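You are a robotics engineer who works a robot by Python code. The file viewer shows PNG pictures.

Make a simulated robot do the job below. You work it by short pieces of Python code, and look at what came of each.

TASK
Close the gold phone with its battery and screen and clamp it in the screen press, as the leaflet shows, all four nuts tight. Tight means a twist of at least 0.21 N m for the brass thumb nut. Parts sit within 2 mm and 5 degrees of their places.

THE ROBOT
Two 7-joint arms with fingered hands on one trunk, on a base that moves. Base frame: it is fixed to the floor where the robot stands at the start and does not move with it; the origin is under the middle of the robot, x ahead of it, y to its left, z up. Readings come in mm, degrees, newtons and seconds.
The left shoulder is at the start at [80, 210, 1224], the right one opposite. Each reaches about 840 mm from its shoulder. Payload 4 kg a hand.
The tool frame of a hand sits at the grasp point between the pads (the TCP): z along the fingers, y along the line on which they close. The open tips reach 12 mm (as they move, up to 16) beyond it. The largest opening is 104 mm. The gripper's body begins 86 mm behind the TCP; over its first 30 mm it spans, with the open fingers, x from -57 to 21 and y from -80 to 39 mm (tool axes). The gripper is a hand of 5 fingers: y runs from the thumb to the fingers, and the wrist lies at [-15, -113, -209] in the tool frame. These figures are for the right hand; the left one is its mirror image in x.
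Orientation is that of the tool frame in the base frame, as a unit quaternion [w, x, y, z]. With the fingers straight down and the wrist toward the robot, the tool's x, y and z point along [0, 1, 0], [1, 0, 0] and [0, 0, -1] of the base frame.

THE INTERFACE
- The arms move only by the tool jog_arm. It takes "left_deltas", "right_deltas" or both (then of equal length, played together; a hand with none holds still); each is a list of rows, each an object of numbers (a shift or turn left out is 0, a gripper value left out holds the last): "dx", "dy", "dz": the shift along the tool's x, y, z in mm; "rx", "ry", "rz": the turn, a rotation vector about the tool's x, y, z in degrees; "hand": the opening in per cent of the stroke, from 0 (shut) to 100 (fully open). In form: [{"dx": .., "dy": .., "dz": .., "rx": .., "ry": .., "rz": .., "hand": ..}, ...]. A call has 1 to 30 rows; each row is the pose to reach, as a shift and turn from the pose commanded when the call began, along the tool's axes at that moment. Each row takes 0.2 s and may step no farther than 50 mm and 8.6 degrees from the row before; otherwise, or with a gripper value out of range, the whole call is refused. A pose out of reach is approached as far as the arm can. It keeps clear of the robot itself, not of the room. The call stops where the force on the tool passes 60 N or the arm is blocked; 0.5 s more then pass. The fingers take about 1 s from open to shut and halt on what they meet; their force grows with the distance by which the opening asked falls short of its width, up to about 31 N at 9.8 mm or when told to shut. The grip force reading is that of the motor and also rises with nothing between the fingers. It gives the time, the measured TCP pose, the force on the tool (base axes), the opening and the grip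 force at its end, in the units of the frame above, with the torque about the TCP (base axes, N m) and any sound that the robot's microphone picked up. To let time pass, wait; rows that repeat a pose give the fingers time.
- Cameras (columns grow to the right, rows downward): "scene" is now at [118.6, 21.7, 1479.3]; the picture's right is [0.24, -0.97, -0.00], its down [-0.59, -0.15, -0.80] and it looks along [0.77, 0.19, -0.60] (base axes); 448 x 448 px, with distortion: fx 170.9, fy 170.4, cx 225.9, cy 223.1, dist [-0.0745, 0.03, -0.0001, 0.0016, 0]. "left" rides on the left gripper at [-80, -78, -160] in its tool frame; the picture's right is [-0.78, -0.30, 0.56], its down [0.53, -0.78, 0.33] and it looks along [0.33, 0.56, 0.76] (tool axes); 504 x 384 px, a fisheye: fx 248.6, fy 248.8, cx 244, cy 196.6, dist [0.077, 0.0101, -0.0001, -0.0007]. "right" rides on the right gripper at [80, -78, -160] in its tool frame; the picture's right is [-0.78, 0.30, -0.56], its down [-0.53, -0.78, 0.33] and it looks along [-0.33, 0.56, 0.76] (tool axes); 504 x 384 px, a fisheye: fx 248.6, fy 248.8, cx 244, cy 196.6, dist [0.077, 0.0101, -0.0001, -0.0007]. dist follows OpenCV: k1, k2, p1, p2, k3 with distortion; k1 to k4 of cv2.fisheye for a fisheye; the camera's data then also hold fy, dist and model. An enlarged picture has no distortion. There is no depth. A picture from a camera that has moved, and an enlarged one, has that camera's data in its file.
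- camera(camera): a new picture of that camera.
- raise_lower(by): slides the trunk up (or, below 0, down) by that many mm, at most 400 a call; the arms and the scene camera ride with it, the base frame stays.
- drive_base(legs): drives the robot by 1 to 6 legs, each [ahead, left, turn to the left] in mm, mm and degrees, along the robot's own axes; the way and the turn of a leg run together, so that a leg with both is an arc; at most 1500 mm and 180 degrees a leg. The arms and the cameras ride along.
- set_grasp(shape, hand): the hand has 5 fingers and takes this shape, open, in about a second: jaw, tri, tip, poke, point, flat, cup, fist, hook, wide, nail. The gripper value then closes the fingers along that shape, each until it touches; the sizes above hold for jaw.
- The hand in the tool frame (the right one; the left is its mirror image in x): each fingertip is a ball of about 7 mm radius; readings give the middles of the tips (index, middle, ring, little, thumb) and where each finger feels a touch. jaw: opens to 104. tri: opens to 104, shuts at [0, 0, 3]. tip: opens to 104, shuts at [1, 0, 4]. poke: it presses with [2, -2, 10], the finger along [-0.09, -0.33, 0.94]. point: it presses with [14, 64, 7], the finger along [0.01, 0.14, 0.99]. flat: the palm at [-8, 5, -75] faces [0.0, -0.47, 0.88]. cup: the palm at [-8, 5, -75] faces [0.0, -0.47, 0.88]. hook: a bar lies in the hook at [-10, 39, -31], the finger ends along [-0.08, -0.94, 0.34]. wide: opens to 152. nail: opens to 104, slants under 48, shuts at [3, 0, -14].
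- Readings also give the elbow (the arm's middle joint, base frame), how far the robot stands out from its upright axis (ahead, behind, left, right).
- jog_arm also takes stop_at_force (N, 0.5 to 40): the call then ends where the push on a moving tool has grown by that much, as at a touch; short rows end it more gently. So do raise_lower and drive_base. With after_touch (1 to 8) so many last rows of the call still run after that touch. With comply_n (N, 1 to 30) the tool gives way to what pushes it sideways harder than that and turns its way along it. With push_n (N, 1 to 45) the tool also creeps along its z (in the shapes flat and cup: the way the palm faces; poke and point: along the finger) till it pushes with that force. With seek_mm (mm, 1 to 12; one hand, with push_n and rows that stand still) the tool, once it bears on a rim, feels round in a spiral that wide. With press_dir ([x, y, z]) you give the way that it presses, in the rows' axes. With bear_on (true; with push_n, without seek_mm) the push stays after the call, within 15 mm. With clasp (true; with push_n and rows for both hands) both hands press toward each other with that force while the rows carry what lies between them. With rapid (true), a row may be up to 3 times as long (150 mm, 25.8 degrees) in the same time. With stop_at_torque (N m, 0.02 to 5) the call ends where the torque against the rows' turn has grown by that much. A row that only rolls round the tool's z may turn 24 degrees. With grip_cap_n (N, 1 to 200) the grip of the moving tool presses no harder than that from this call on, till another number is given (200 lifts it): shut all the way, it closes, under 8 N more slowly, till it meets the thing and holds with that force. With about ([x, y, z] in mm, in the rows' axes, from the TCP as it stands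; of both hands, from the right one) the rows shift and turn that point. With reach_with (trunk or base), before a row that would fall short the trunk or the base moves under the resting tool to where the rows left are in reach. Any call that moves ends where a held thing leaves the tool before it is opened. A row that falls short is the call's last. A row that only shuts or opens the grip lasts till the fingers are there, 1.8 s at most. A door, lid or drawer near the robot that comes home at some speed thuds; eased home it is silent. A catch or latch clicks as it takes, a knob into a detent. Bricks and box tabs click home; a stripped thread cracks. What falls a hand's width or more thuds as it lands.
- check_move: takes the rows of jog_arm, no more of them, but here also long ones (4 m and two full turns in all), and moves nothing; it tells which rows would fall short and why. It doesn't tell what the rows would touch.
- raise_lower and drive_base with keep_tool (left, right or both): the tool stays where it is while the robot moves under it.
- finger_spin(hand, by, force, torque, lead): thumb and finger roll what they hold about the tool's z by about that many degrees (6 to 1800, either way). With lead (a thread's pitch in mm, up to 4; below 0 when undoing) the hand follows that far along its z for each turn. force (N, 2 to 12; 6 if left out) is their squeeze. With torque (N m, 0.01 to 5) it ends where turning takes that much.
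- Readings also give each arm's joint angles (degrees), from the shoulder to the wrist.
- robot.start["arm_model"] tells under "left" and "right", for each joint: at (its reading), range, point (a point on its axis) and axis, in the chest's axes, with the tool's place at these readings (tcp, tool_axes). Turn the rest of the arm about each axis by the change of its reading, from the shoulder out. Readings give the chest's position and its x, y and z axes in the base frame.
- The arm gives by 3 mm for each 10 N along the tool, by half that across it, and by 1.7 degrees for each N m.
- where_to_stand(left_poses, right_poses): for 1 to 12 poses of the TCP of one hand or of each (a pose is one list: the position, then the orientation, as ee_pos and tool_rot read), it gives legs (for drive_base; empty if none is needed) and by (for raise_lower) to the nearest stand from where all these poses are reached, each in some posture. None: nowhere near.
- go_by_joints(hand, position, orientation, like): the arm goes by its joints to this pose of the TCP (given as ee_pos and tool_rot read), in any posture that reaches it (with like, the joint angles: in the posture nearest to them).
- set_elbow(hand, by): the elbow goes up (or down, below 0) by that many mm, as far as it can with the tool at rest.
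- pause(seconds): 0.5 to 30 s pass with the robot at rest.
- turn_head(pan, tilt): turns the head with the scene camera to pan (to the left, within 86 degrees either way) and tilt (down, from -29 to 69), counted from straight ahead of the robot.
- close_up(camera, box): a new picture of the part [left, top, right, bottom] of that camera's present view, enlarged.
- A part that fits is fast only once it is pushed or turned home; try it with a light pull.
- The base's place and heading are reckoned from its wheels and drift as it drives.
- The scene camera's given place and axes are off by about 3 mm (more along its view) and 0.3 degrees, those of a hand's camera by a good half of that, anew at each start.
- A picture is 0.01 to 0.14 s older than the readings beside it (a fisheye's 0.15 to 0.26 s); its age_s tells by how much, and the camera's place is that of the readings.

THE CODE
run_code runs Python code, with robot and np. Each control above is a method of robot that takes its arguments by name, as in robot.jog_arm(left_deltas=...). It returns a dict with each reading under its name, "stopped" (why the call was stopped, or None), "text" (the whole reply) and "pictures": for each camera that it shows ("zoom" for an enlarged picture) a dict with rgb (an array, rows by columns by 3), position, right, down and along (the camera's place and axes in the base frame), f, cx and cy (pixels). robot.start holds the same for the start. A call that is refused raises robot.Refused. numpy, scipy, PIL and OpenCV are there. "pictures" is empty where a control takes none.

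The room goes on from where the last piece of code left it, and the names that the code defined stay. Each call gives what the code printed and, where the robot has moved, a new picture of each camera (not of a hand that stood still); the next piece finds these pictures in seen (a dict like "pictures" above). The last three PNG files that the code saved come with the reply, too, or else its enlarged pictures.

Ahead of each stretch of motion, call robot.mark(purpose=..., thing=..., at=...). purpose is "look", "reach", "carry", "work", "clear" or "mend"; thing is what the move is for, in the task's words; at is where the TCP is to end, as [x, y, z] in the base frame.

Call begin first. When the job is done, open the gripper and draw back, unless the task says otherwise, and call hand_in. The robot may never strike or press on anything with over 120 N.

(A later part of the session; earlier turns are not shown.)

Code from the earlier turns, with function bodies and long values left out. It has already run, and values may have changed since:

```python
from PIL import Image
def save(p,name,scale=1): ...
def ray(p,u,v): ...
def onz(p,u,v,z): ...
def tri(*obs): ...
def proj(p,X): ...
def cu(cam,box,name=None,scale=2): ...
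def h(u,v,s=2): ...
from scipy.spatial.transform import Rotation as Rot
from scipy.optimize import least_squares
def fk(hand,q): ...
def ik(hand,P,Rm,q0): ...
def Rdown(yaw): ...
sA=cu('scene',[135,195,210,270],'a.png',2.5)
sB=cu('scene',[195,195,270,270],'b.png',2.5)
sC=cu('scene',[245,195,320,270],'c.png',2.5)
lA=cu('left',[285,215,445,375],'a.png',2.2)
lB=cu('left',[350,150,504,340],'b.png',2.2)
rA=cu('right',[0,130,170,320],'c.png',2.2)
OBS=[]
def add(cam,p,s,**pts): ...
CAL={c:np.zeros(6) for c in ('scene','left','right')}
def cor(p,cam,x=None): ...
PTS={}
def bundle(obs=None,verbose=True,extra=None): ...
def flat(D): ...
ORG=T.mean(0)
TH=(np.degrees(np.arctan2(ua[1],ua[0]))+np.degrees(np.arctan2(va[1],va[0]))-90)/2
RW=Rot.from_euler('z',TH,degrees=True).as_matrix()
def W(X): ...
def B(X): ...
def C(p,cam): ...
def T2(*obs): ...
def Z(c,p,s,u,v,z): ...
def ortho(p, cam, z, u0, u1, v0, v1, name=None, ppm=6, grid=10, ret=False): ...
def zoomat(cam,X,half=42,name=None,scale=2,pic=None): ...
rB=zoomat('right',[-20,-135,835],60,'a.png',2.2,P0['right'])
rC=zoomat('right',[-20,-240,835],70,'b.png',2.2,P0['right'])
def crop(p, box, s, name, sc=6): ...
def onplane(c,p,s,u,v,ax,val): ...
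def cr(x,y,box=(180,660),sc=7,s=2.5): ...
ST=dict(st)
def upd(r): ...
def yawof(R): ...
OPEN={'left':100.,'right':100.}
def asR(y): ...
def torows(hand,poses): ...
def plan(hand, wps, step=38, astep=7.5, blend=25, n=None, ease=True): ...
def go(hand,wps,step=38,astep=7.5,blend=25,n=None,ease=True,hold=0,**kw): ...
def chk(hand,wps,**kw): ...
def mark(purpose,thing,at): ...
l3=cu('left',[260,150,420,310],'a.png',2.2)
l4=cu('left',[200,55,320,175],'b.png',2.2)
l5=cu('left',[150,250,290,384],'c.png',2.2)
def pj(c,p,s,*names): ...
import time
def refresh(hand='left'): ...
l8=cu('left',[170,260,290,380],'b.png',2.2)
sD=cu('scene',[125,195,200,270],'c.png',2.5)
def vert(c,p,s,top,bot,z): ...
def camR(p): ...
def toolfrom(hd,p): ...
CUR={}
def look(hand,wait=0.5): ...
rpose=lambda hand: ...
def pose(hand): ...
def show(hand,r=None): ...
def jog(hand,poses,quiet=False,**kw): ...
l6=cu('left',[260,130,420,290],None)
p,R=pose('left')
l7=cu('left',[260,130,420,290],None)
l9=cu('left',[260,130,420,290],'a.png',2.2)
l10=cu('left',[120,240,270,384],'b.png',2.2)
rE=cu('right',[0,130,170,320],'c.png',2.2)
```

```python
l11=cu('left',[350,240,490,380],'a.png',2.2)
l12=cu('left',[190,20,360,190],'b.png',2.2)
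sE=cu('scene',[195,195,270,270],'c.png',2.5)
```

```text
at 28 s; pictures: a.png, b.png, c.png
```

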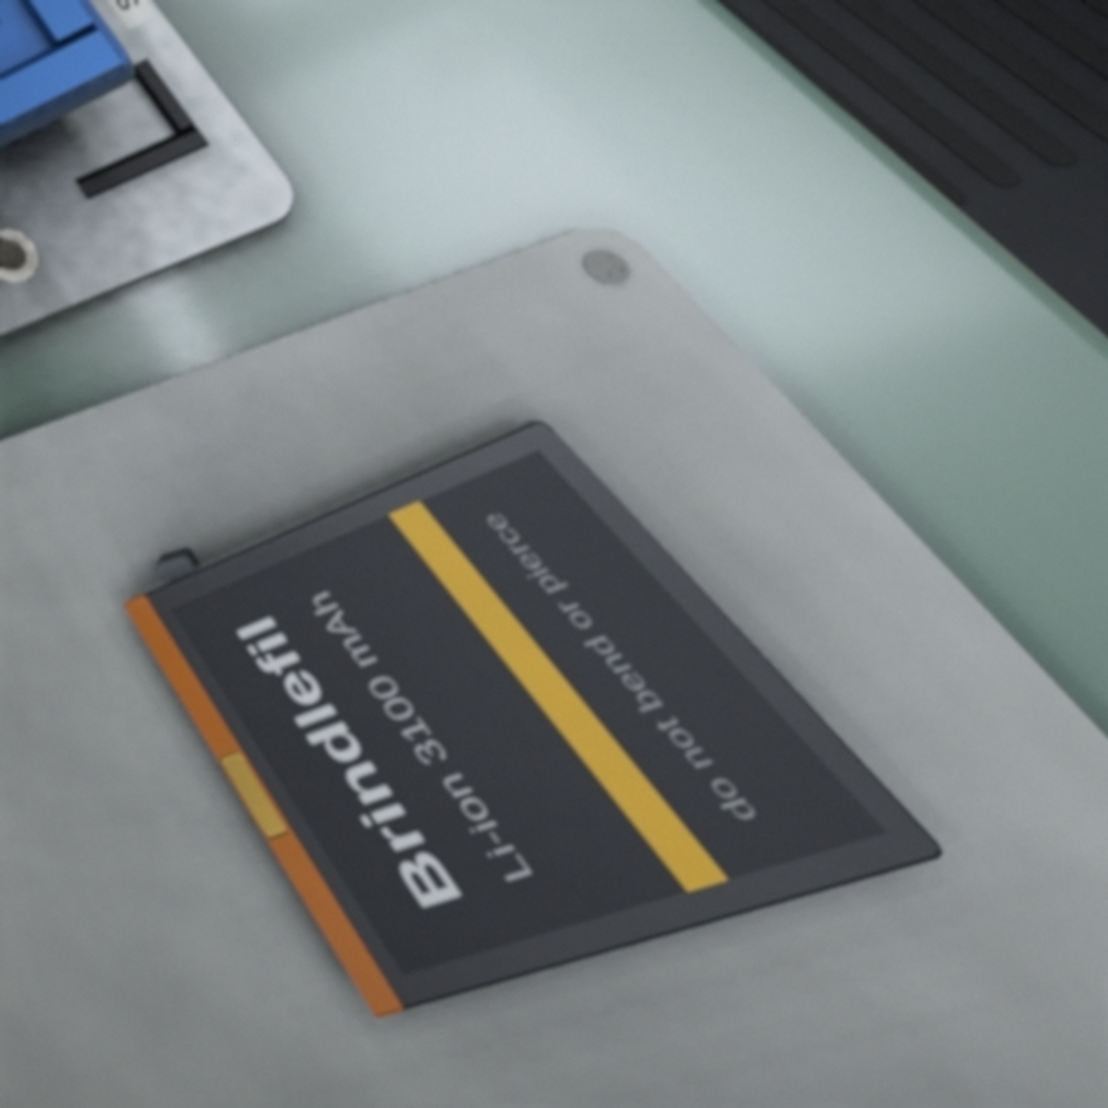

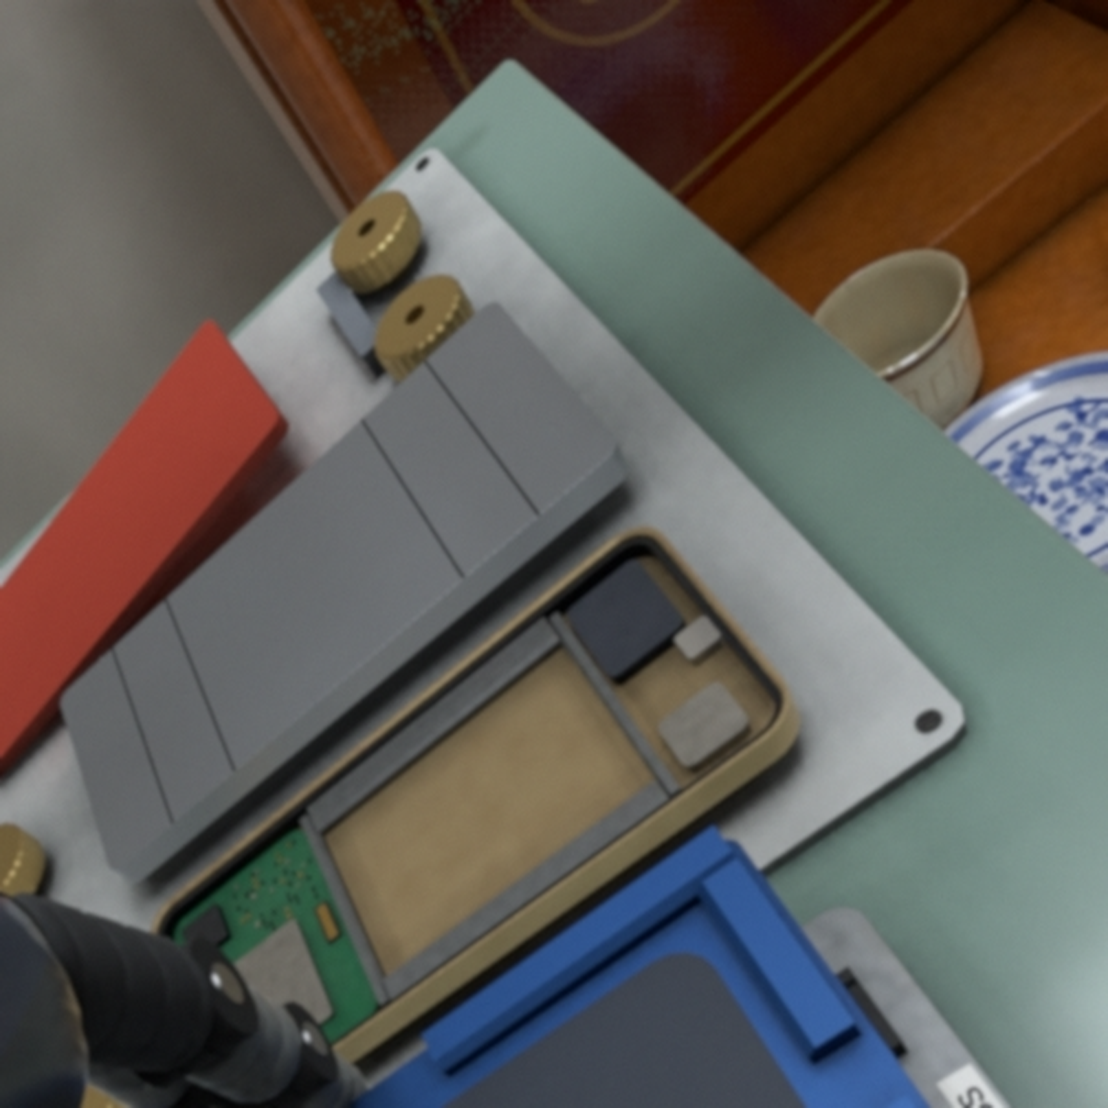

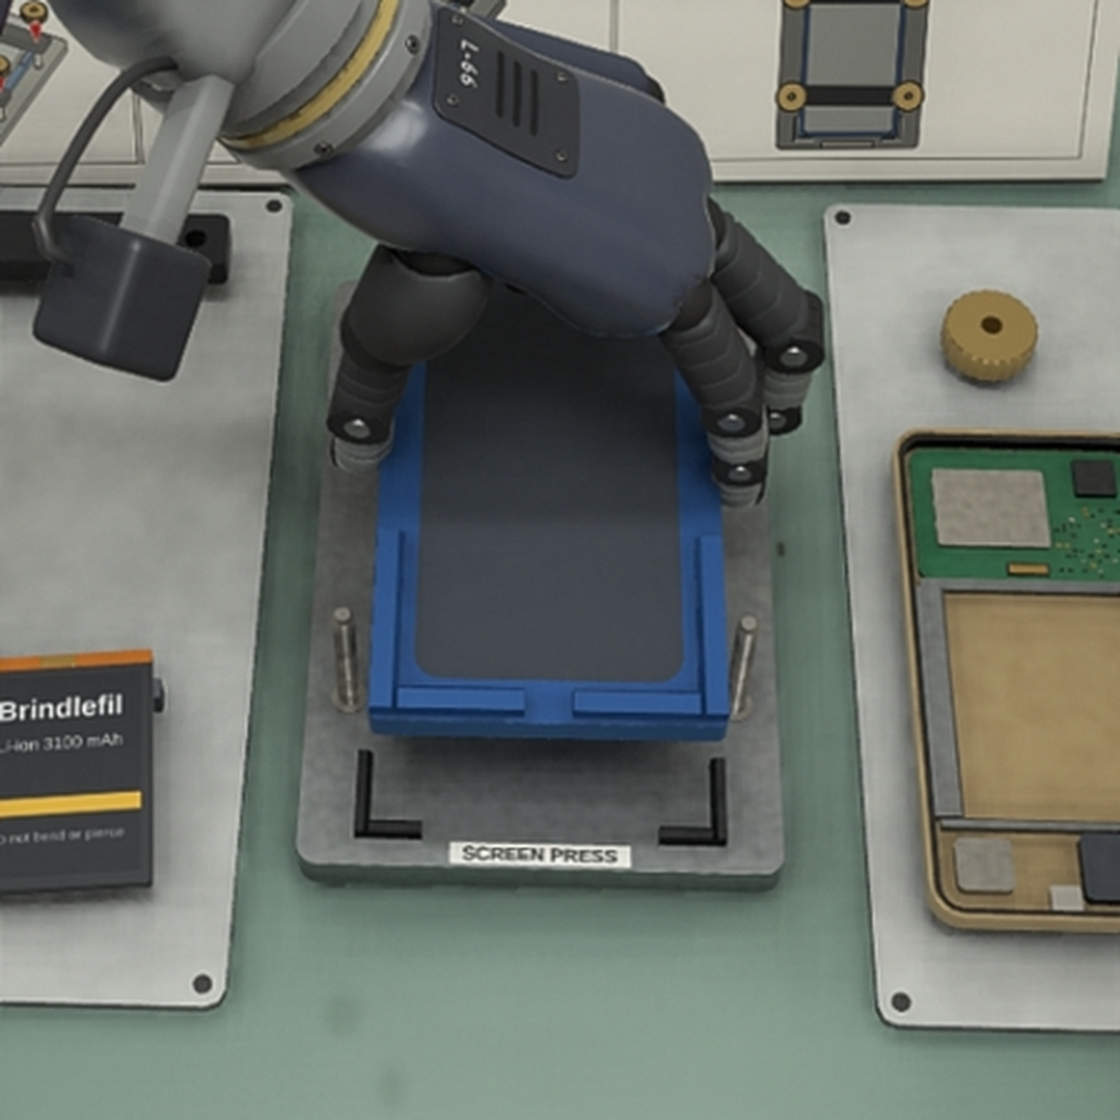

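```python
from scipy.sparse import lil_matrix
def tag(k,*ps):
    for p in ps: p['shot']=k
tag(0,sA,sB,sC,lA,lB,rA,rB,rC); tag(1,l3,l4,l5); tag(2,l8,sD); tag(3,l9,l10,l11,l12,rE,sE)
for o in OBS: o[1]['shot']=1 if (o[0]=='left' and o[1]['position'][2]<1100) else 0
SHOT=[3]; DS={}
_cu=cu
def cu(cam,box,name=None,scale=2):
    z=_cu(cam,box,name,scale); z['shot']=SHOT[0]; return z
_upd=upd
def upd(r): SHOT[0]+=1; return _upd(r)
def cor(p,cam,x=None):
    x=(CAL[cam]+DS.get((cam,p.get('shot')),0)) if x is None else x
    R=camR(p); R2=R@Rot.from_rotvec(np.radians(x[3:])).as_matrix()
    q=dict(p); q['position']=p['position']+R@x[:3]; q['right'],q['down'],q['along']=R2.T
    return q
FIX={}
def bundle(extra=None,verbose=True,obs=None):
    obs=OBS if obs is None else obs
    names=sorted({o[2] for o in obs}); names=[n for n in names if len({(o[0],o[1]['shot']) for o in obs if o[2]==n})>1]
    obs=[o for o in obs if o[2] in names]
    X0=[tri(*[(cor(o[1],o[0]),o[3],o[4]) for o in obs if o[2]==n])[0] if n not in PTS else PTS[n] for n in names]
    cams=['scene','left','right']; shots=sorted({(o[0],o[1]['shot']) for o in obs})
    sig=np.array([[3,3,4,.3,.3,.3],[1.7,1.7,2.3,.17,.17,.17],[1.7,1.7,2.3,.17,.17,.17]]); ssig=np.array([.6,.6,.6,.07,.07,.07])
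    O=[];RR=[];DL=[]
    for c,p,n,u,v in obs:
        o,d=ray(p,u,v); dl=np.linalg.solve(np.stack([p['right'],p['down'],p['along']],1),d); O.append(o); RR.append(camR(p)); DL.append(dl/np.linalg.norm(dl))
    O,RR,DL=map(np.array,(O,RR,DL))
    ci=np.array([cams.index(o[0]) for o in obs]); ni=np.array([names.index(o[2]) for o in obs]); si=np.array([shots.index((o[0],o[1]['shot'])) for o in obs])
    sg=np.array([0.35 if o[0]=='scene' else 0.22 for o in obs]); ns=len(shots)*6
    def res(x):
        Cc=x[:18].reshape(3,6); S=x[18:18+ns].reshape(-1,6); X=x[18+ns:].reshape(-1,3)
        D=Cc[ci]+S[si]; Rc=Rot.from_rotvec(np.radians(D[:,3:])).as_matrix()
        o=O+np.einsum('nij,nj->ni',RR,D[:,:3]); d=np.einsum('nij,nj->ni',RR,np.einsum('njk,nk->nj',Rc,DL))
        return np.cross(X[ni]-o,d),Cc,S,X
    def f(x):
        e,Cc,S,X=res(x); out=[(e/sg[:,None]).ravel(),(Cc/sig).ravel(),(S/ssig).ravel()]
        if extra: out.append(extra(dict(zip(names,X))))
        return np.concatenate(out)
    s=least_squares(f,np.r_[np.concatenate([CAL[c] for c in cams]),np.concatenate([DS.get(k,np.zeros(6)) for k in shots]),np.ravel(X0)],loss='soft_l1',f_scale=2,x_scale='jac',max_nfev=30)
    e,Cc,S,X=res(s.x)
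    for i,c in enumerate(cams): CAL[c]=Cc[i].copy()
    for i,k in enumerate(shots): DS[k]=S[i].copy()
    PTS.update(dict(zip(names,X))); en=np.linalg.norm(e,axis=1)
    if verbose:
        for c in cams: print(c,CAL[c])
        for k in shots[-12:]: print(' ',k,DS[k])
        print('rms',np.sqrt((en**2).mean()).round(2),[(o[0],o[1]['shot'],o[2],float(round(x,2))) for o,x in zip(obs,en) if x>0.55])
def flat(D):
    out=[]
    for grp in (['tBL','tBR','tFL','tFR'],['bBL','bBR','bFL','bFR'],['LBR','RBL','RFL','LFR','LFL','LBL','RFR','RBR'],['b1L','b1R','b2L','b2R']):
        z=np.array([D[n][2] for n in grp if n in D]); out+=list((z-z.mean())/0.2)
    for k in ('BL','BR','FL','FR'): out+=list((D['t'+k]-D['b'+k])[:2]/0.3)
    if ZT: out.append((D['LFL'][2]-ZT)/0.7)
    return np.array(out)
add('left',l9,2.2,tFL=(481,979),bFL=(567,998),lab1=(549,393),lab2=(583,372),lab3=(745,656),gFL=(860,831),hFR=(306,116),hFL=(735,708))
add('left',l10,2.2,tBL=(833,575),bBL=(1003,544),LBR=(692,940),hBL=(530,603))
add('left',l11,2.2,LFR=(606,267),bcon=(253,794),baBR=(124,602),baBL=(378,1018),baFL=(941,852),baFR=(537,421))
add('left',l12,2.2,RFL=(929,720),RFR=(422,163),n3=(415,315),n4=(367,227),pcon=(328,922),pl1=(539,513),pl2=(463,577),pl3=(234,770),pl4=(174,823),pr1=(426,362),pr2=(364,421),pr3=(166,600),hnR=(423,1037))
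add('right',rC,2.2,n3=(720,929),n4=(902,1016),n2=(826,71),pcon=(300,212),pl1=(310,754),pl2=(371,635),pl3=(544,298),pl4=(587,212),pr1=(644,874),pr2=(688,760))
add('scene',sC,2.5,n2=(592,318),pcon=(280,569),pl1=(543,855),pl2=(530,780),pl3=(490,549),pl4=(477,485),pr3=(775,555))
add('right',rE,2.2,tBR=(786,421),tFR=(530,721),RBL=(1016,349),LBR=(555,57),tFL=(17,503),n1=(1044,498),RFL=(469,1098),bFR=(546,730),pcon=(916,714),hBR=(843,299),hnR=(538,642),hnL=(105,450))
add('scene',sE,2.5,LBR=(274,206),LFR=(202,984),RBL=(842,217),RFL=(901,1002),tFL=(342,613),tFR=(749,623),n1=(991,325),pcon=(1028,569),lab1=(630,845),lab2=(631,867),lab3=(449,842),hFL=(370,707),hFR=(727,714),hnL=(380,529),hnR=(720,536),gFL=(356,833))
add('left',l8,2.2,LBL=(78,858),b2L=(205,538))
add('scene',sD,2.5,LBL=(420,196),LFL=(150,939),b2R=(783,290),b1L=(905,239),scam=(763,431),sp2=(764,1067))
for ZT in (None,824.3):
    bundle(extra=flat)
    for n in PTS:
        if n[0] in 'thLRg' or ZT: print(n,W(PTS[n]),end='; ')
    print()
```

```text
scene [ 2.23 -2.78  2.97  0.01 -0.07  0.21]
left [-1.33 -0.17  0.65 -0.01  0.01 -0.18]
right [-0.75 -1.47  1.37 -0.06  0.01 -0.02]
  ('left', 0) [-0.25  0.17 -0.2  -0.02 -0.03 -0.06]
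  ('left', 1) [-0.03  0.28  0.4  -0.04  0.04  0.06]
  ('left', 2) [-0.32 -0.12 -0.03  0.   -0.01 -0.01]
  ('left', 3) [ 0.45 -0.36 -0.11  0.06 -0.   -0.01]
  ('right', 0) [-0.49  0.07  0.05  0.01 -0.04  0.02]
  ('right', 3) [ 0.38 -0.24  0.04 -0.02  0.05 -0.02]
  ('scene', 0) [-0.13 -0.19  0.08 -0.01  0.01  0.02]
  ('scene', 2) [ 0.05  0.08 -0.09  0.    0.01  0.01]
  ('scene', 3) [ 0.17  0.    0.07  0.   -0.01 -0.02]
rms 0.32 [('scene', 0, 'bBL', 0.7), ('scene', 0, 'bFL', 0.74), ('scene', 0, 'bFR', 1.21), ('scene', 0, 'b1R', 1.08), ('right', 0, 'b1R', 0.67), ('left', 0, 'b2R', 0.67), ('scene', 0, 'b2R', 0.99), ('scene', 0, 'b1L', 0.62), ('scene', 0, 'baBL', 0.55), ('scene', 0, 'baFR', 0.7), ('scene', 3, 'hFR', 0.62), ('scene', 3, 'hnR', 0.66), ('scene', 2, 'b2R', 1.06), ('scene', 2, 'b1L', 0.74)]
LBR [135.51  88.25 827.04]; RBL [135.67 -93.46 827.17]; RFL [-127.06  -93.78  827.14]; tBL [ 48.9   53.74 881.42]; tBR [ 49.16 -52.2  881.53]; tFL [-47.05  53.66 881.57]; tFR [-46.84 -52.46 881.53]; LBL [135.82 385.7  827.3 ]; LFL [-127.76  385.7   827.28]; LFR [-127.3    88.07  827.  ]; gFL [-89.2   49.77 839.01]; hFL [-84.45  43.88 900.84]; hFR [-83.52 -44.34 901.14]; hnL [-32.34  43.74 900.29]; hnR [-31.66 -44.56 899.88]; 
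scene [ 2.49 -1.79  3.97  0.   -0.05  0.2 ]
left [-0.31  0.46  2.29 -0.01  0.02 -0.19]
right [-1.23 -0.83  3.   -0.07  0.01 -0.04]
  ('left', 0) [-0.27  0.11 -0.27 -0.02 -0.02 -0.07]
  ('left', 1) [ 0.06  0.43  0.4  -0.05  0.05  0.06]
  ('left', 2) [-0.23 -0.03 -0.06 -0.   -0.01 -0.02]
  ('left', 3) [ 0.42 -0.45  0.08  0.07 -0.01 -0.01]
  ('right', 0) [-0.53  0.11  0.09  0.01 -0.04  0.02]
  ('right', 3) [ 0.36 -0.21  0.08 -0.03  0.05 -0.02]
  ('scene', 0) [-0.13 -0.17  0.08 -0.01  0.01  0.02]
  ('scene', 2) [ 0.05  0.09 -0.06  0.    0.01  0.01]
  ('scene', 3) [ 0.17  0.01  0.06  0.   -0.01 -0.02]
rms 0.32 [('scene', 0, 'bBL', 0.7), ('scene', 0, 'bFL', 0.73), ('scene', 0, 'bFR', 1.2), ('scene', 0, 'b1R', 1.08), ('right', 0, 'b1R', 0.67), ('left', 0, 'b2R', 0.68), ('scene', 0, 'b2R', 0.99), ('scene', 0, 'b1L', 0.61), ('scene', 0, 'baBL', 0.55), ('scene', 0, 'baFR', 0.71), ('scene', 3, 'hFR', 0.63), ('scene', 3, 'hnR', 0.66), ('scene', 2, 'b2R', 1.07), ('scene', 2, 'b1L', 0.74)]
LBR [135.91  87.93 824.53]; RBL [136.12 -94.07 824.66]; RFL [-127.05  -94.42  824.64]; b1L [108.18 215.01 840.81]; b1R [107.5  109.12 841.24]; b2L [ 87.84 358.17 840.1 ]; b2R [ 88.47 251.89 840.39]; bBL [ 49.02  53.32 834.38]; bBR [ 49.33 -52.81 834.31]; bFL [-46.88  53.14 834.49]; bFR [-46.75 -52.52 834.32]; bcon [-39.61 134.5  837.67]; n1 [  83.36 -134.3   838.93]; scam [ 35.87 247.94 836.74]; sp1 [ 13.42 -69.78 820.05]; sp2 [-157.14  212.84  820.67]; tBL [ 49.18  53.38 879.02]; tBR [ 49.47 -52.73 879.14]; tFL [-46.91  53.29 879.18]; tFR [-46.69 -53.   879.13]; LBL [136.15 385.76 824.8 ]; LFL [-127.77  385.75  824.74]; LFR [-127.29   87.74  824.51]; baBL [-40.37 158.55 837.55]; baBR [-35.36 108.44 837.55]; baFL [-109.26  150.99  837.29]; baFR [-104.33  101.88  836.49]; mBL [ 50.48 375.83 845.72];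 mFL [-118.43  376.17  844.48]; mFR [-118.27  287.51  845.36]; gFL [-89.13  49.39 836.55]; hFL [-84.35  43.49 898.48]; hFR [-83.42 -44.86 898.8 ]; hnL [-32.17  43.37 897.92]; hnR [-31.47 -45.08 897.53]; lab1 [-89.84 -23.69 834.87]; lab2 [-95.62 -24.11 834.05]; lab3 [-90.39  24.31 835.37]; n2 [  90.37 -242.35  839.55]; n3 [ -97.11 -304.29  838.79]; n4 [-101.19 -359.12  839.08]; pcon [  -1.99 -137.45  837.1 ]; pl1 [ -92.22 -197.73  841.5 ]; pl2 [ -70.03 -197.72  841.51]; pl3 [   4.01 -197.8   841.42]; pl4 [  26.03 -197.56  841.06]; pr1 [ -92.18 -280.29  840.29]; pr2 [ -70.18 -280.63  839.66]; pr3 [   4.28 -279.68  841.02];
at 28 s; pictures: none, as the robot has not moved
```

```python
ZT=825.3; bundle(extra=flat,verbose=False)
def recenter():
    global ORG,RW,TH
    T=np.array([PTS[k] for k in ('tBL','tBR','tFL','tFR')]); ORG=T.mean(0); ORG[2]=0
    ua=(T[0]+T[1]-T[2]-T[3])/2; va=(T[0]+T[2]-T[1]-T[3])/2
    TH=(np.degrees(np.arctan2(ua[1],ua[0]))+np.degrees(np.arctan2(va[1],va[0]))-90)/2
    RW=Rot.from_euler('z',TH,degrees=True).as_matrix(); CUR.clear()
recenter()
for n in ('tBL','tFR','bBL','LFL','RFL','gFL','lab1','lab3','hFL','hFR'): print(n,W(PTS[n]),end='; ')
def fitrigid(obs,x0,prior=None):
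    # obs: (cam,pic,scale,(u,v),model point); x=(u,v,z,roll,pitch,yaw)
    rays=[ray(cor(p,c),*h(*uv,s)) for c,p,s,uv,m in obs]
    O=np.array([W(o) for o,d in rays]); D=np.array([d@RW for o,d in rays]); M=np.array([o[4] for o in obs],float); x0=np.array(x0,float)
    def e(x): return np.cross(Rot.from_euler('xyz',x[3:],degrees=True).apply(M)+x[:3]-O,D)
    pr=np.array(prior if prior is not None else [50,50,50,5,5,20.])
    s=least_squares(lambda x:np.r_[e(x).ravel()/0.3,(x-x0)/pr],x0)
    print('\npose',s.x,'res',np.linalg.norm(e(s.x),axis=1)); return s.x
a,b,n_=84.35,44.2,32.4
x=fitrigid([('left',l9,2.2,(306,116),(-a,-b,0)),('left',l9,2.2,(735,708),(-a,b,0)),('left',l10,2.2,(530,603),(a,b,0)),('left',l12,2.2,(423,1037),(-n_,-b,0)),
 ('right',rE,2.2,(843,299),(a,-b,0)),('right',rE,2.2,(538,642),(-n_,-b,0)),('right',rE,2.2,(105,450),(-n_,b,0)),
 ('scene',sE,2.5,(370,707),(-a,b,0)),('scene',sE,2.5,(727,714),(-a,-b,0)),('scene',sE,2.5,(380,529),(-n_,b,0)),('scene',sE,2.5,(720,536),(-n_,-b,0))],[0,0,899,0,0,0])
look('left',0)
ortho(rA,'right',837,-100,100,-70,70,'a.png',ppm=5)
```

```text
tBL [ 48.01  53.01 879.82]; tFR [-48.04 -53.1  879.94]; bBL [ 47.85  52.96 835.21]; LFL [-128.16  385.62  825.59]; RFL [-128.44  -94.32  825.48]; gFL [-90.24  49.32 837.37]; lab1 [-91.1  -23.72 835.69]; lab3 [-91.55  24.26 836.2 ]; hFL [-85.48  43.42 899.27]; hFR [-84.74 -44.9  899.58]; 
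pose [ -0.69  -0.77 898.6   -0.03   0.19   0.1 ] res [0.54 0.38 0.23 0.12 0.33 0.47 0.31 0.19 0.5  0.03 0.51]
left by camera [ -2.6    0.1  894.91] yaw -90.13 [0.25 0.03]
at 28 s; pictures: a.png
```

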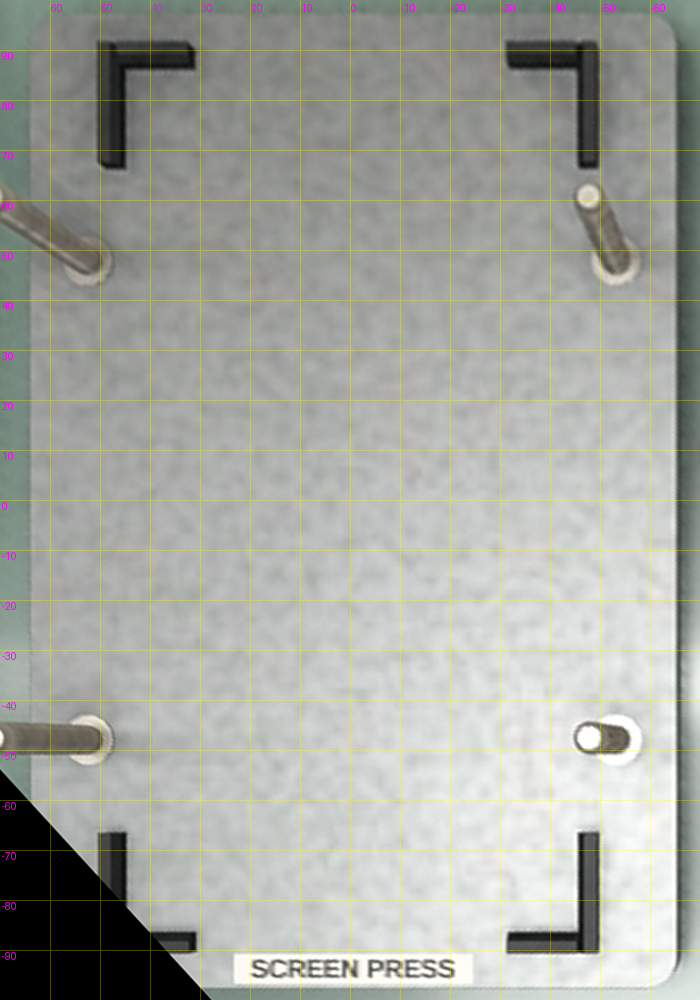

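```python
p,R=pose('left')
mark('carry','blue mould',[-1.9,0.9,846])
r=go('left',[(p+[0.7,0.8,-43],R)],step=14)
look('left'); l9b=cu('left',[260,130,420,290],'a.png',2.2)
rE=cu('right',[0,130,170,320],'c.png',2.2)
sE=cu('scene',[195,195,270,270],'b.png',2.5)
print(np.abs(l9b['rgb'][200:300,50:250].astype(int)-l9['rgb'][200:300,50:250]).mean())
```

```text
left read [ -1.54   0.83 853.1 ] yaw -90.19 [ 0.11 -0.02] gap 88.5 grip 19.8 F [ 0.13  0.05 -4.2 ] T [-0.01  0.03 -0.02] t 29.0
   left_fingertips: [[-7.6, 49.4, 4.9], [9.0, 49.3, 4.1], [24.3, -4.2, -66.3], [36.7, -5.5, -71.1], [0.0, -49.8, 3.8]]
   left_touch: [[-8.5, 44.7, 2.6], [8.4, 45.0, 4.2], -, -, [0.0, -45.4, 2.1]]
left by camera [ -1.44   1.59 853.07] yaw -90.14 [0.32 0.06]
5.216083333333334
at 29 s; pictures: scene, left, a.png, c.png, b.png
```

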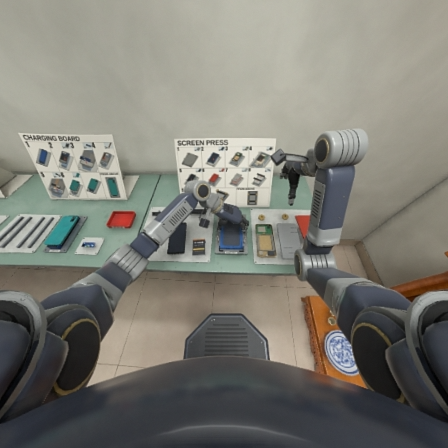

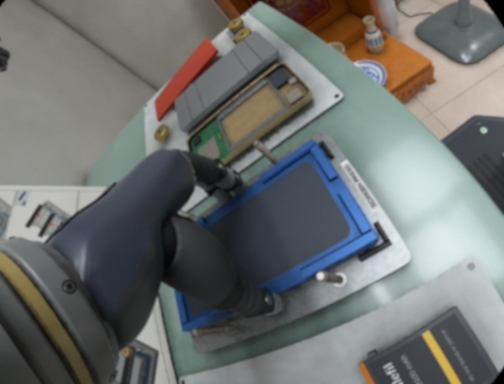

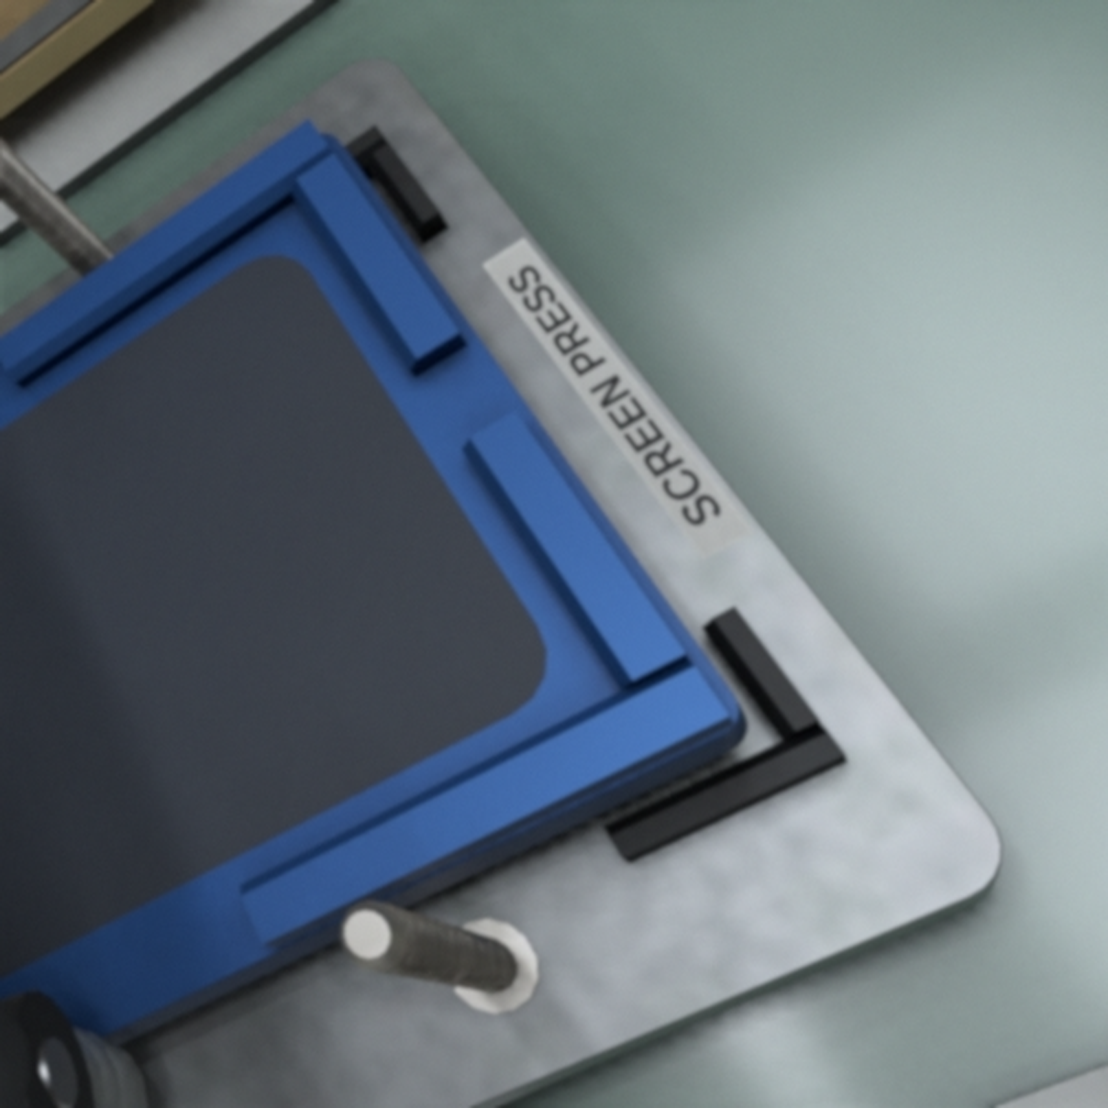

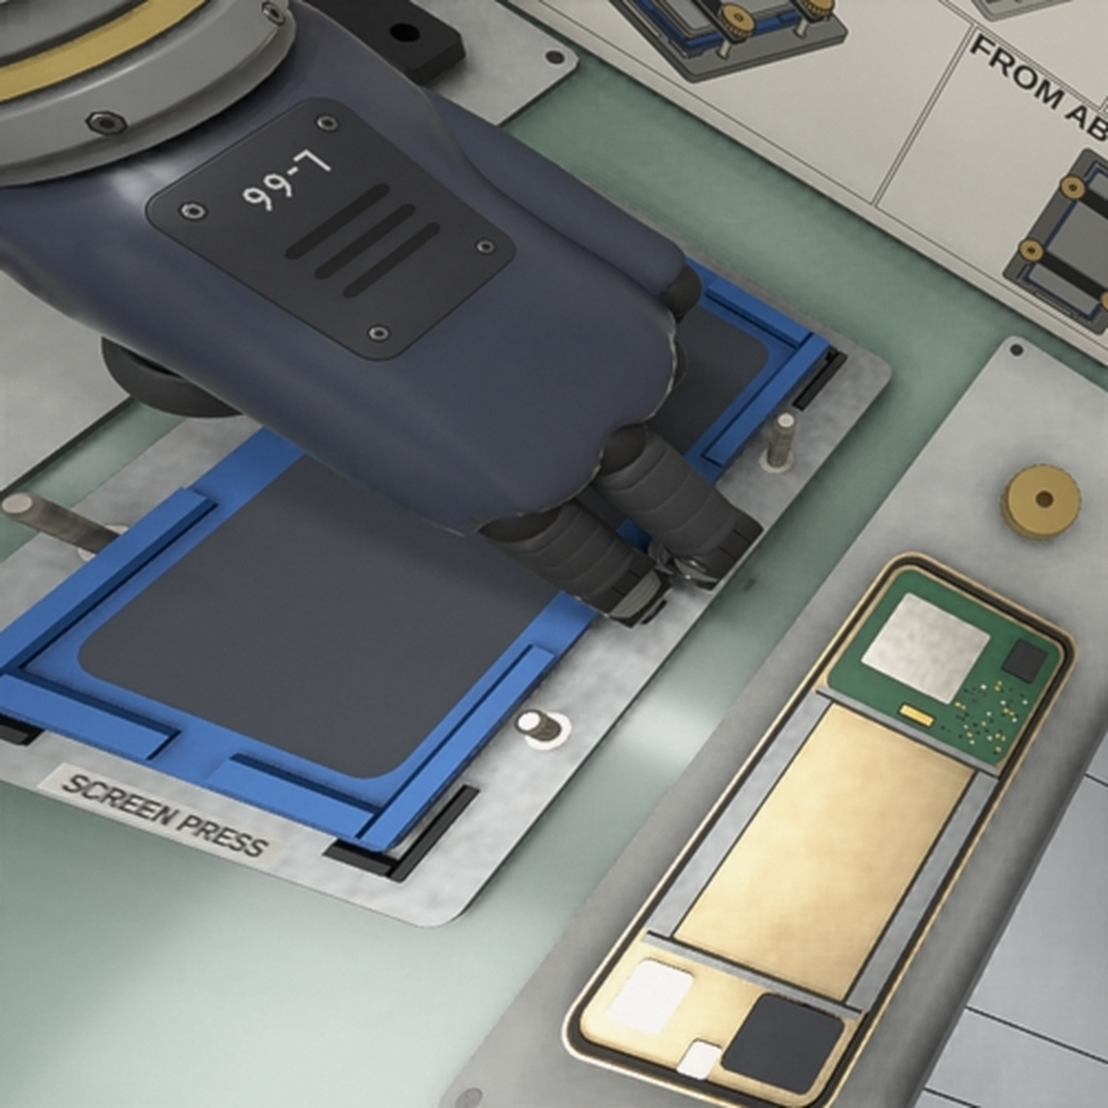

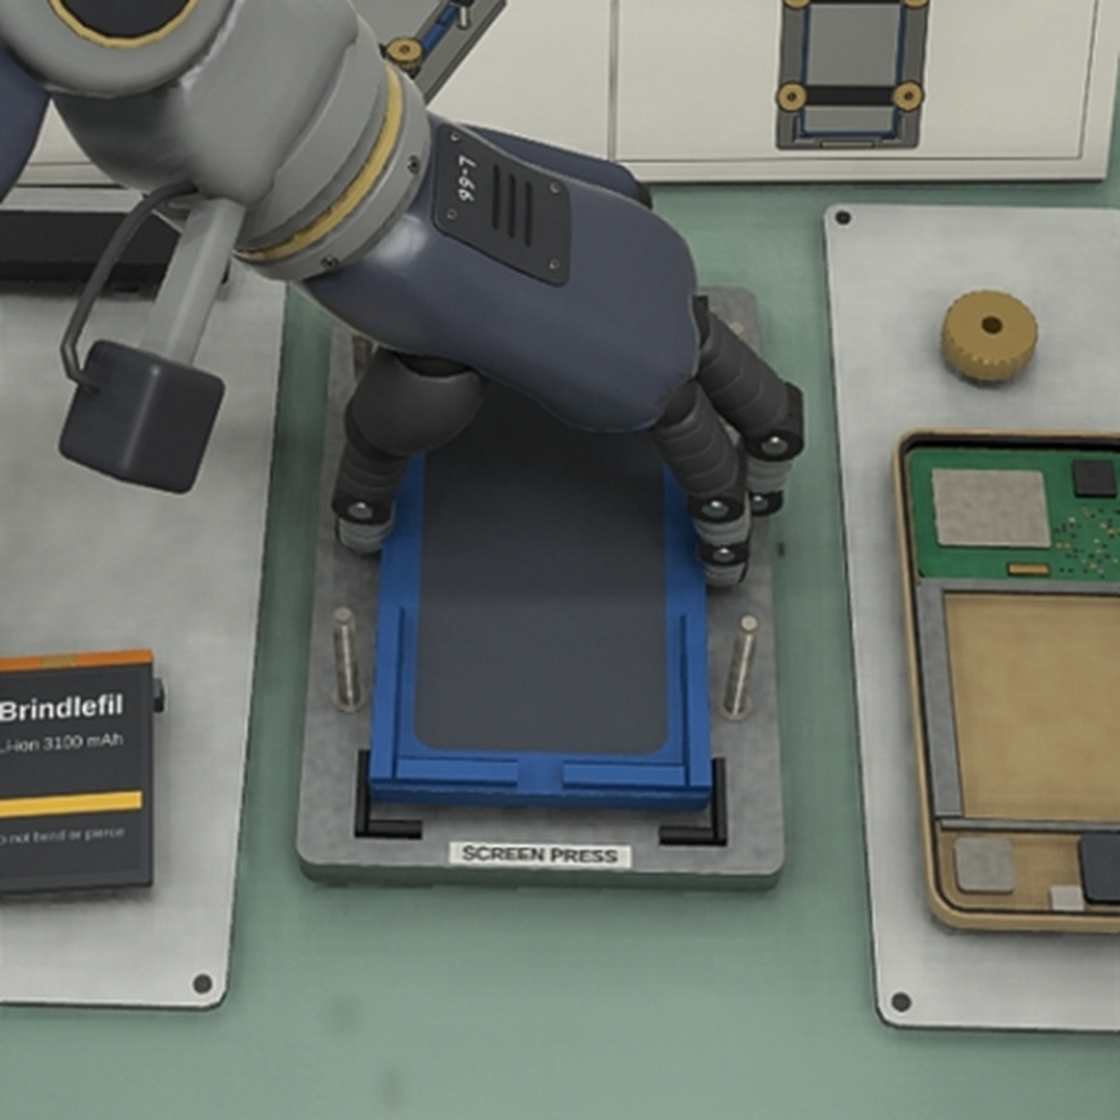

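```python
def pnp(cam,*groups):
    # groups: (pic,scale,{name or W point:(u,v)}); sets the pose correction of that shot
    key=(cam,groups[0][0]['shot']); it=[]
    for p,s,d in groups:
        for n,uv in d.items():
            o,dd=ray(p,*h(*uv,s)); dl=np.linalg.solve(np.stack([p['right'],p['down'],p['along']],1),dd)
            it.append((o,camR(p),dl/np.linalg.norm(dl),PTS[n] if isinstance(n,str) else B(n)))
    def e(x):
        D=CAL[cam]+x; Rc=Rot.from_rotvec(np.radians(D[3:])).as_matrix()
        return np.array([np.cross(X-o-R@D[:3],R@Rc@dl) for o,R,dl,X in it])
    s=least_squares(lambda x:np.r_[e(x).ravel()/0.2,x/np.array([.7,.7,.7,.08,.08,.08])],np.zeros(6),loss='soft_l1',f_scale=2)
    DS[key]=s.x; print(cam,'pnp',s.x,'res',np.linalg.norm(e(s.x),axis=1))
pnp('left',(l9b,2.2,dict(tFL=(367,934),bFL=(495,966),lab1=(483,264),lab2=(523,237),gFL=(846,761))))
pnp('right',(rE,2.2,dict(tBR=(785,421),tFR=(529,721),RBL=(1016,349),LBR=(554,57),tFL=(16,503),n1=(1044,498),RFL=(469,1098),bFR=(546,730))))
pnp('scene',(sE,2.5,dict(LFR=(202,984),RBL=(842,217),RFL=(901,1002),tFL=(342,613),tFR=(749,623),n1=(991,325),gFL=(356,833))))
x=fitrigid([('left',l9b,2.2,(306,120),(-a,-b,0)),('left',l9b,2.2,(734,715),(-a,b,0)),('left',l9b,2.2,(267,944),(-n_,b,0)),
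 ('right',rE,2.2,(829,344),(a,-b,0)),('right',rE,2.2,(553,655),(-n_,-b,0)),('right',rE,2.2,(179,488),(-n_,b,0)),('right',rE,2.2,(383,850),(-a,-b,0)),
 ('scene',sE,2.5,(370,778),(-a,b,0)),('scene',sE,2.5,(710,785),(-a,-b,0))],[0,0,857,0,0,0])
```

```text
left pnp [ 0.13 -0.64  0.21  0.06  0.    0.01] res [0.24 0.29 0.18 0.18 0.31]
right pnp [ 0.49 -0.02  0.28 -0.03  0.03  0.  ] res [0.21 0.1  0.09 0.06 0.1  0.08 0.14 0.15]
scene pnp [-0.1   0.28  0.32  0.02  0.   -0.03] res [0.21 0.08 0.29 0.39 0.17 0.09 0.34]

pose [  0.79   0.32 855.77  -0.29   0.78  -0.14] res [0.65 0.37 0.23 0.49 0.16 0.5  0.6  0.26 0.17]
at 29 s; pictures: none, as the robot has not moved
```

```python
p,R=pose('left')
r=go('left',[(p+[-0.8,-0.3,-2],R),(p+[-0.8,-0.3,-11],R)],n=7,ease=False,blend=1,stop_at_force=4)
look('left'); l9b=cu('left',[260,130,420,290],'a.png',2.2)
```

```text
left read [ -2.7   -1.72 846.8 ] yaw -90.19 [ 0.2  -0.16] gap 88.0 grip 20.2 F [-0.02  0.45 -3.  ] T [-0.05 -0.02 -0.04] t 30.9
   left_fingertips: [[-8.5, 48.3, 4.1], [8.4, 49.1, 3.1], [24.3, -4.2, -66.3], [36.7, -5.5, -71.1], [0.0, -49.8, 3.8]]
   left_touch: [[-8.4, 44.9, 3.1], [9.1, 44.8, 3.2], -, -, [-0.1, -45.4, 2.1]]
   stopped in row 7 (left hand): the force on the tool changed by as much as was asked; the commanded pose now lies on the row's line, as far along as the tool got
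left by camera [ -1.26   1.1  845.4 ] yaw -90.21 [0.23 0.01]
at 31 s; pictures: scene, left, a.png
```

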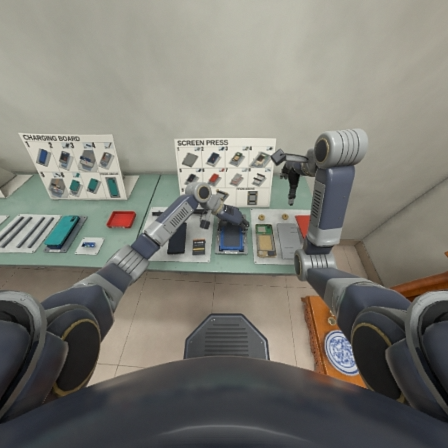

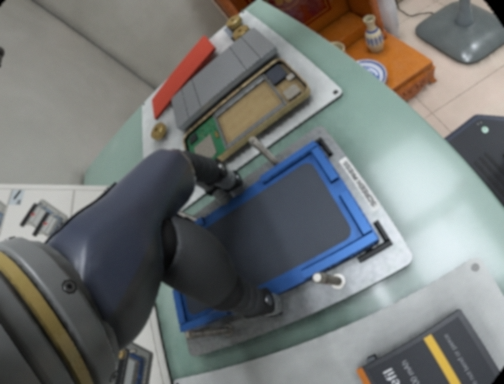

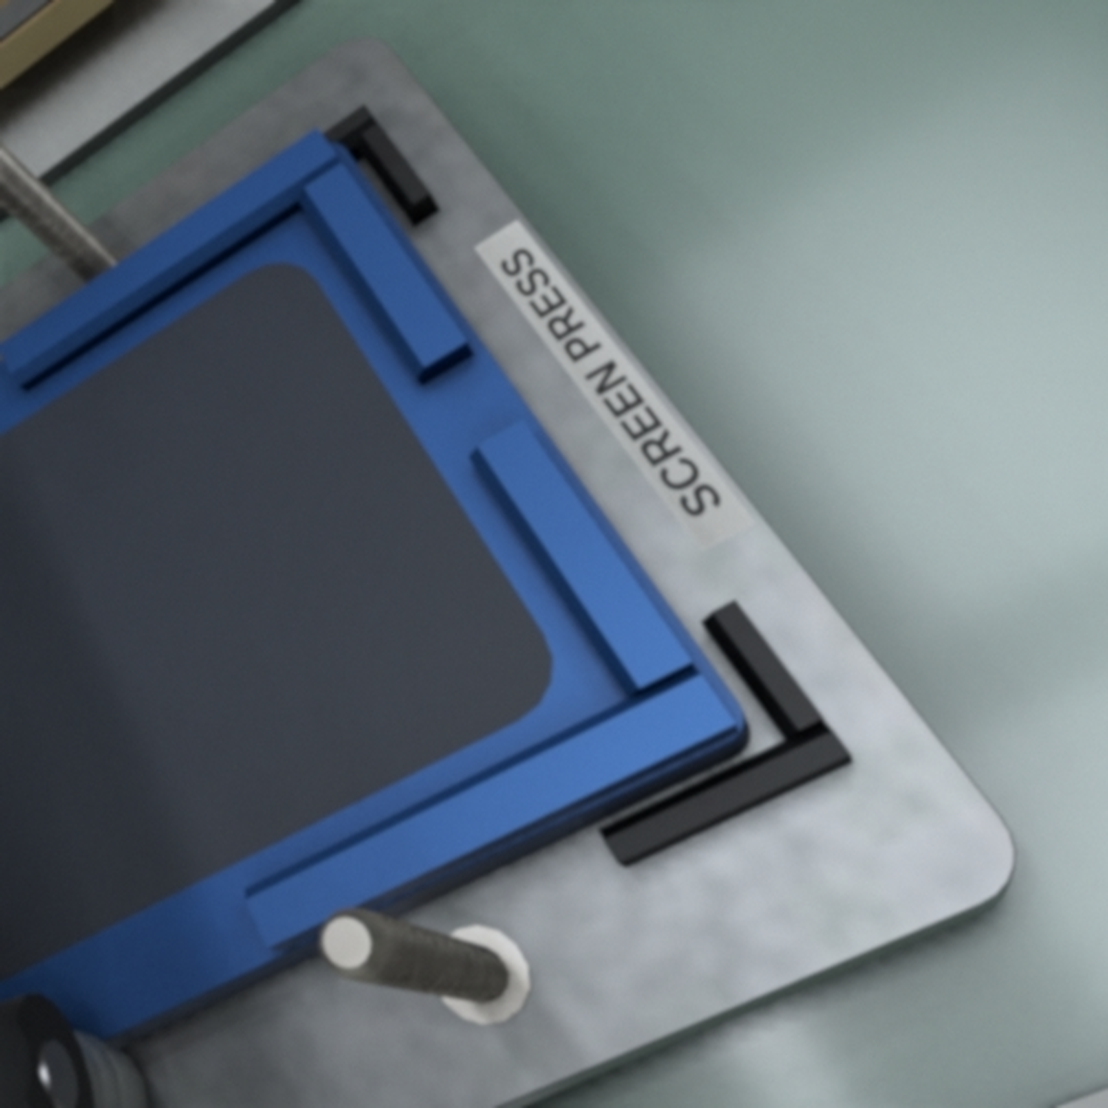

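```python
rE=cu('right',[40,140,150,250],'b.png',2.2)
l10=cu('left',[150,280,250,380],'a.png',2)
rF=cu('right',[0,200,110,310],'c.png',2.2)
```

```text
at 31 s; pictures: b.png, a.png, c.png
```

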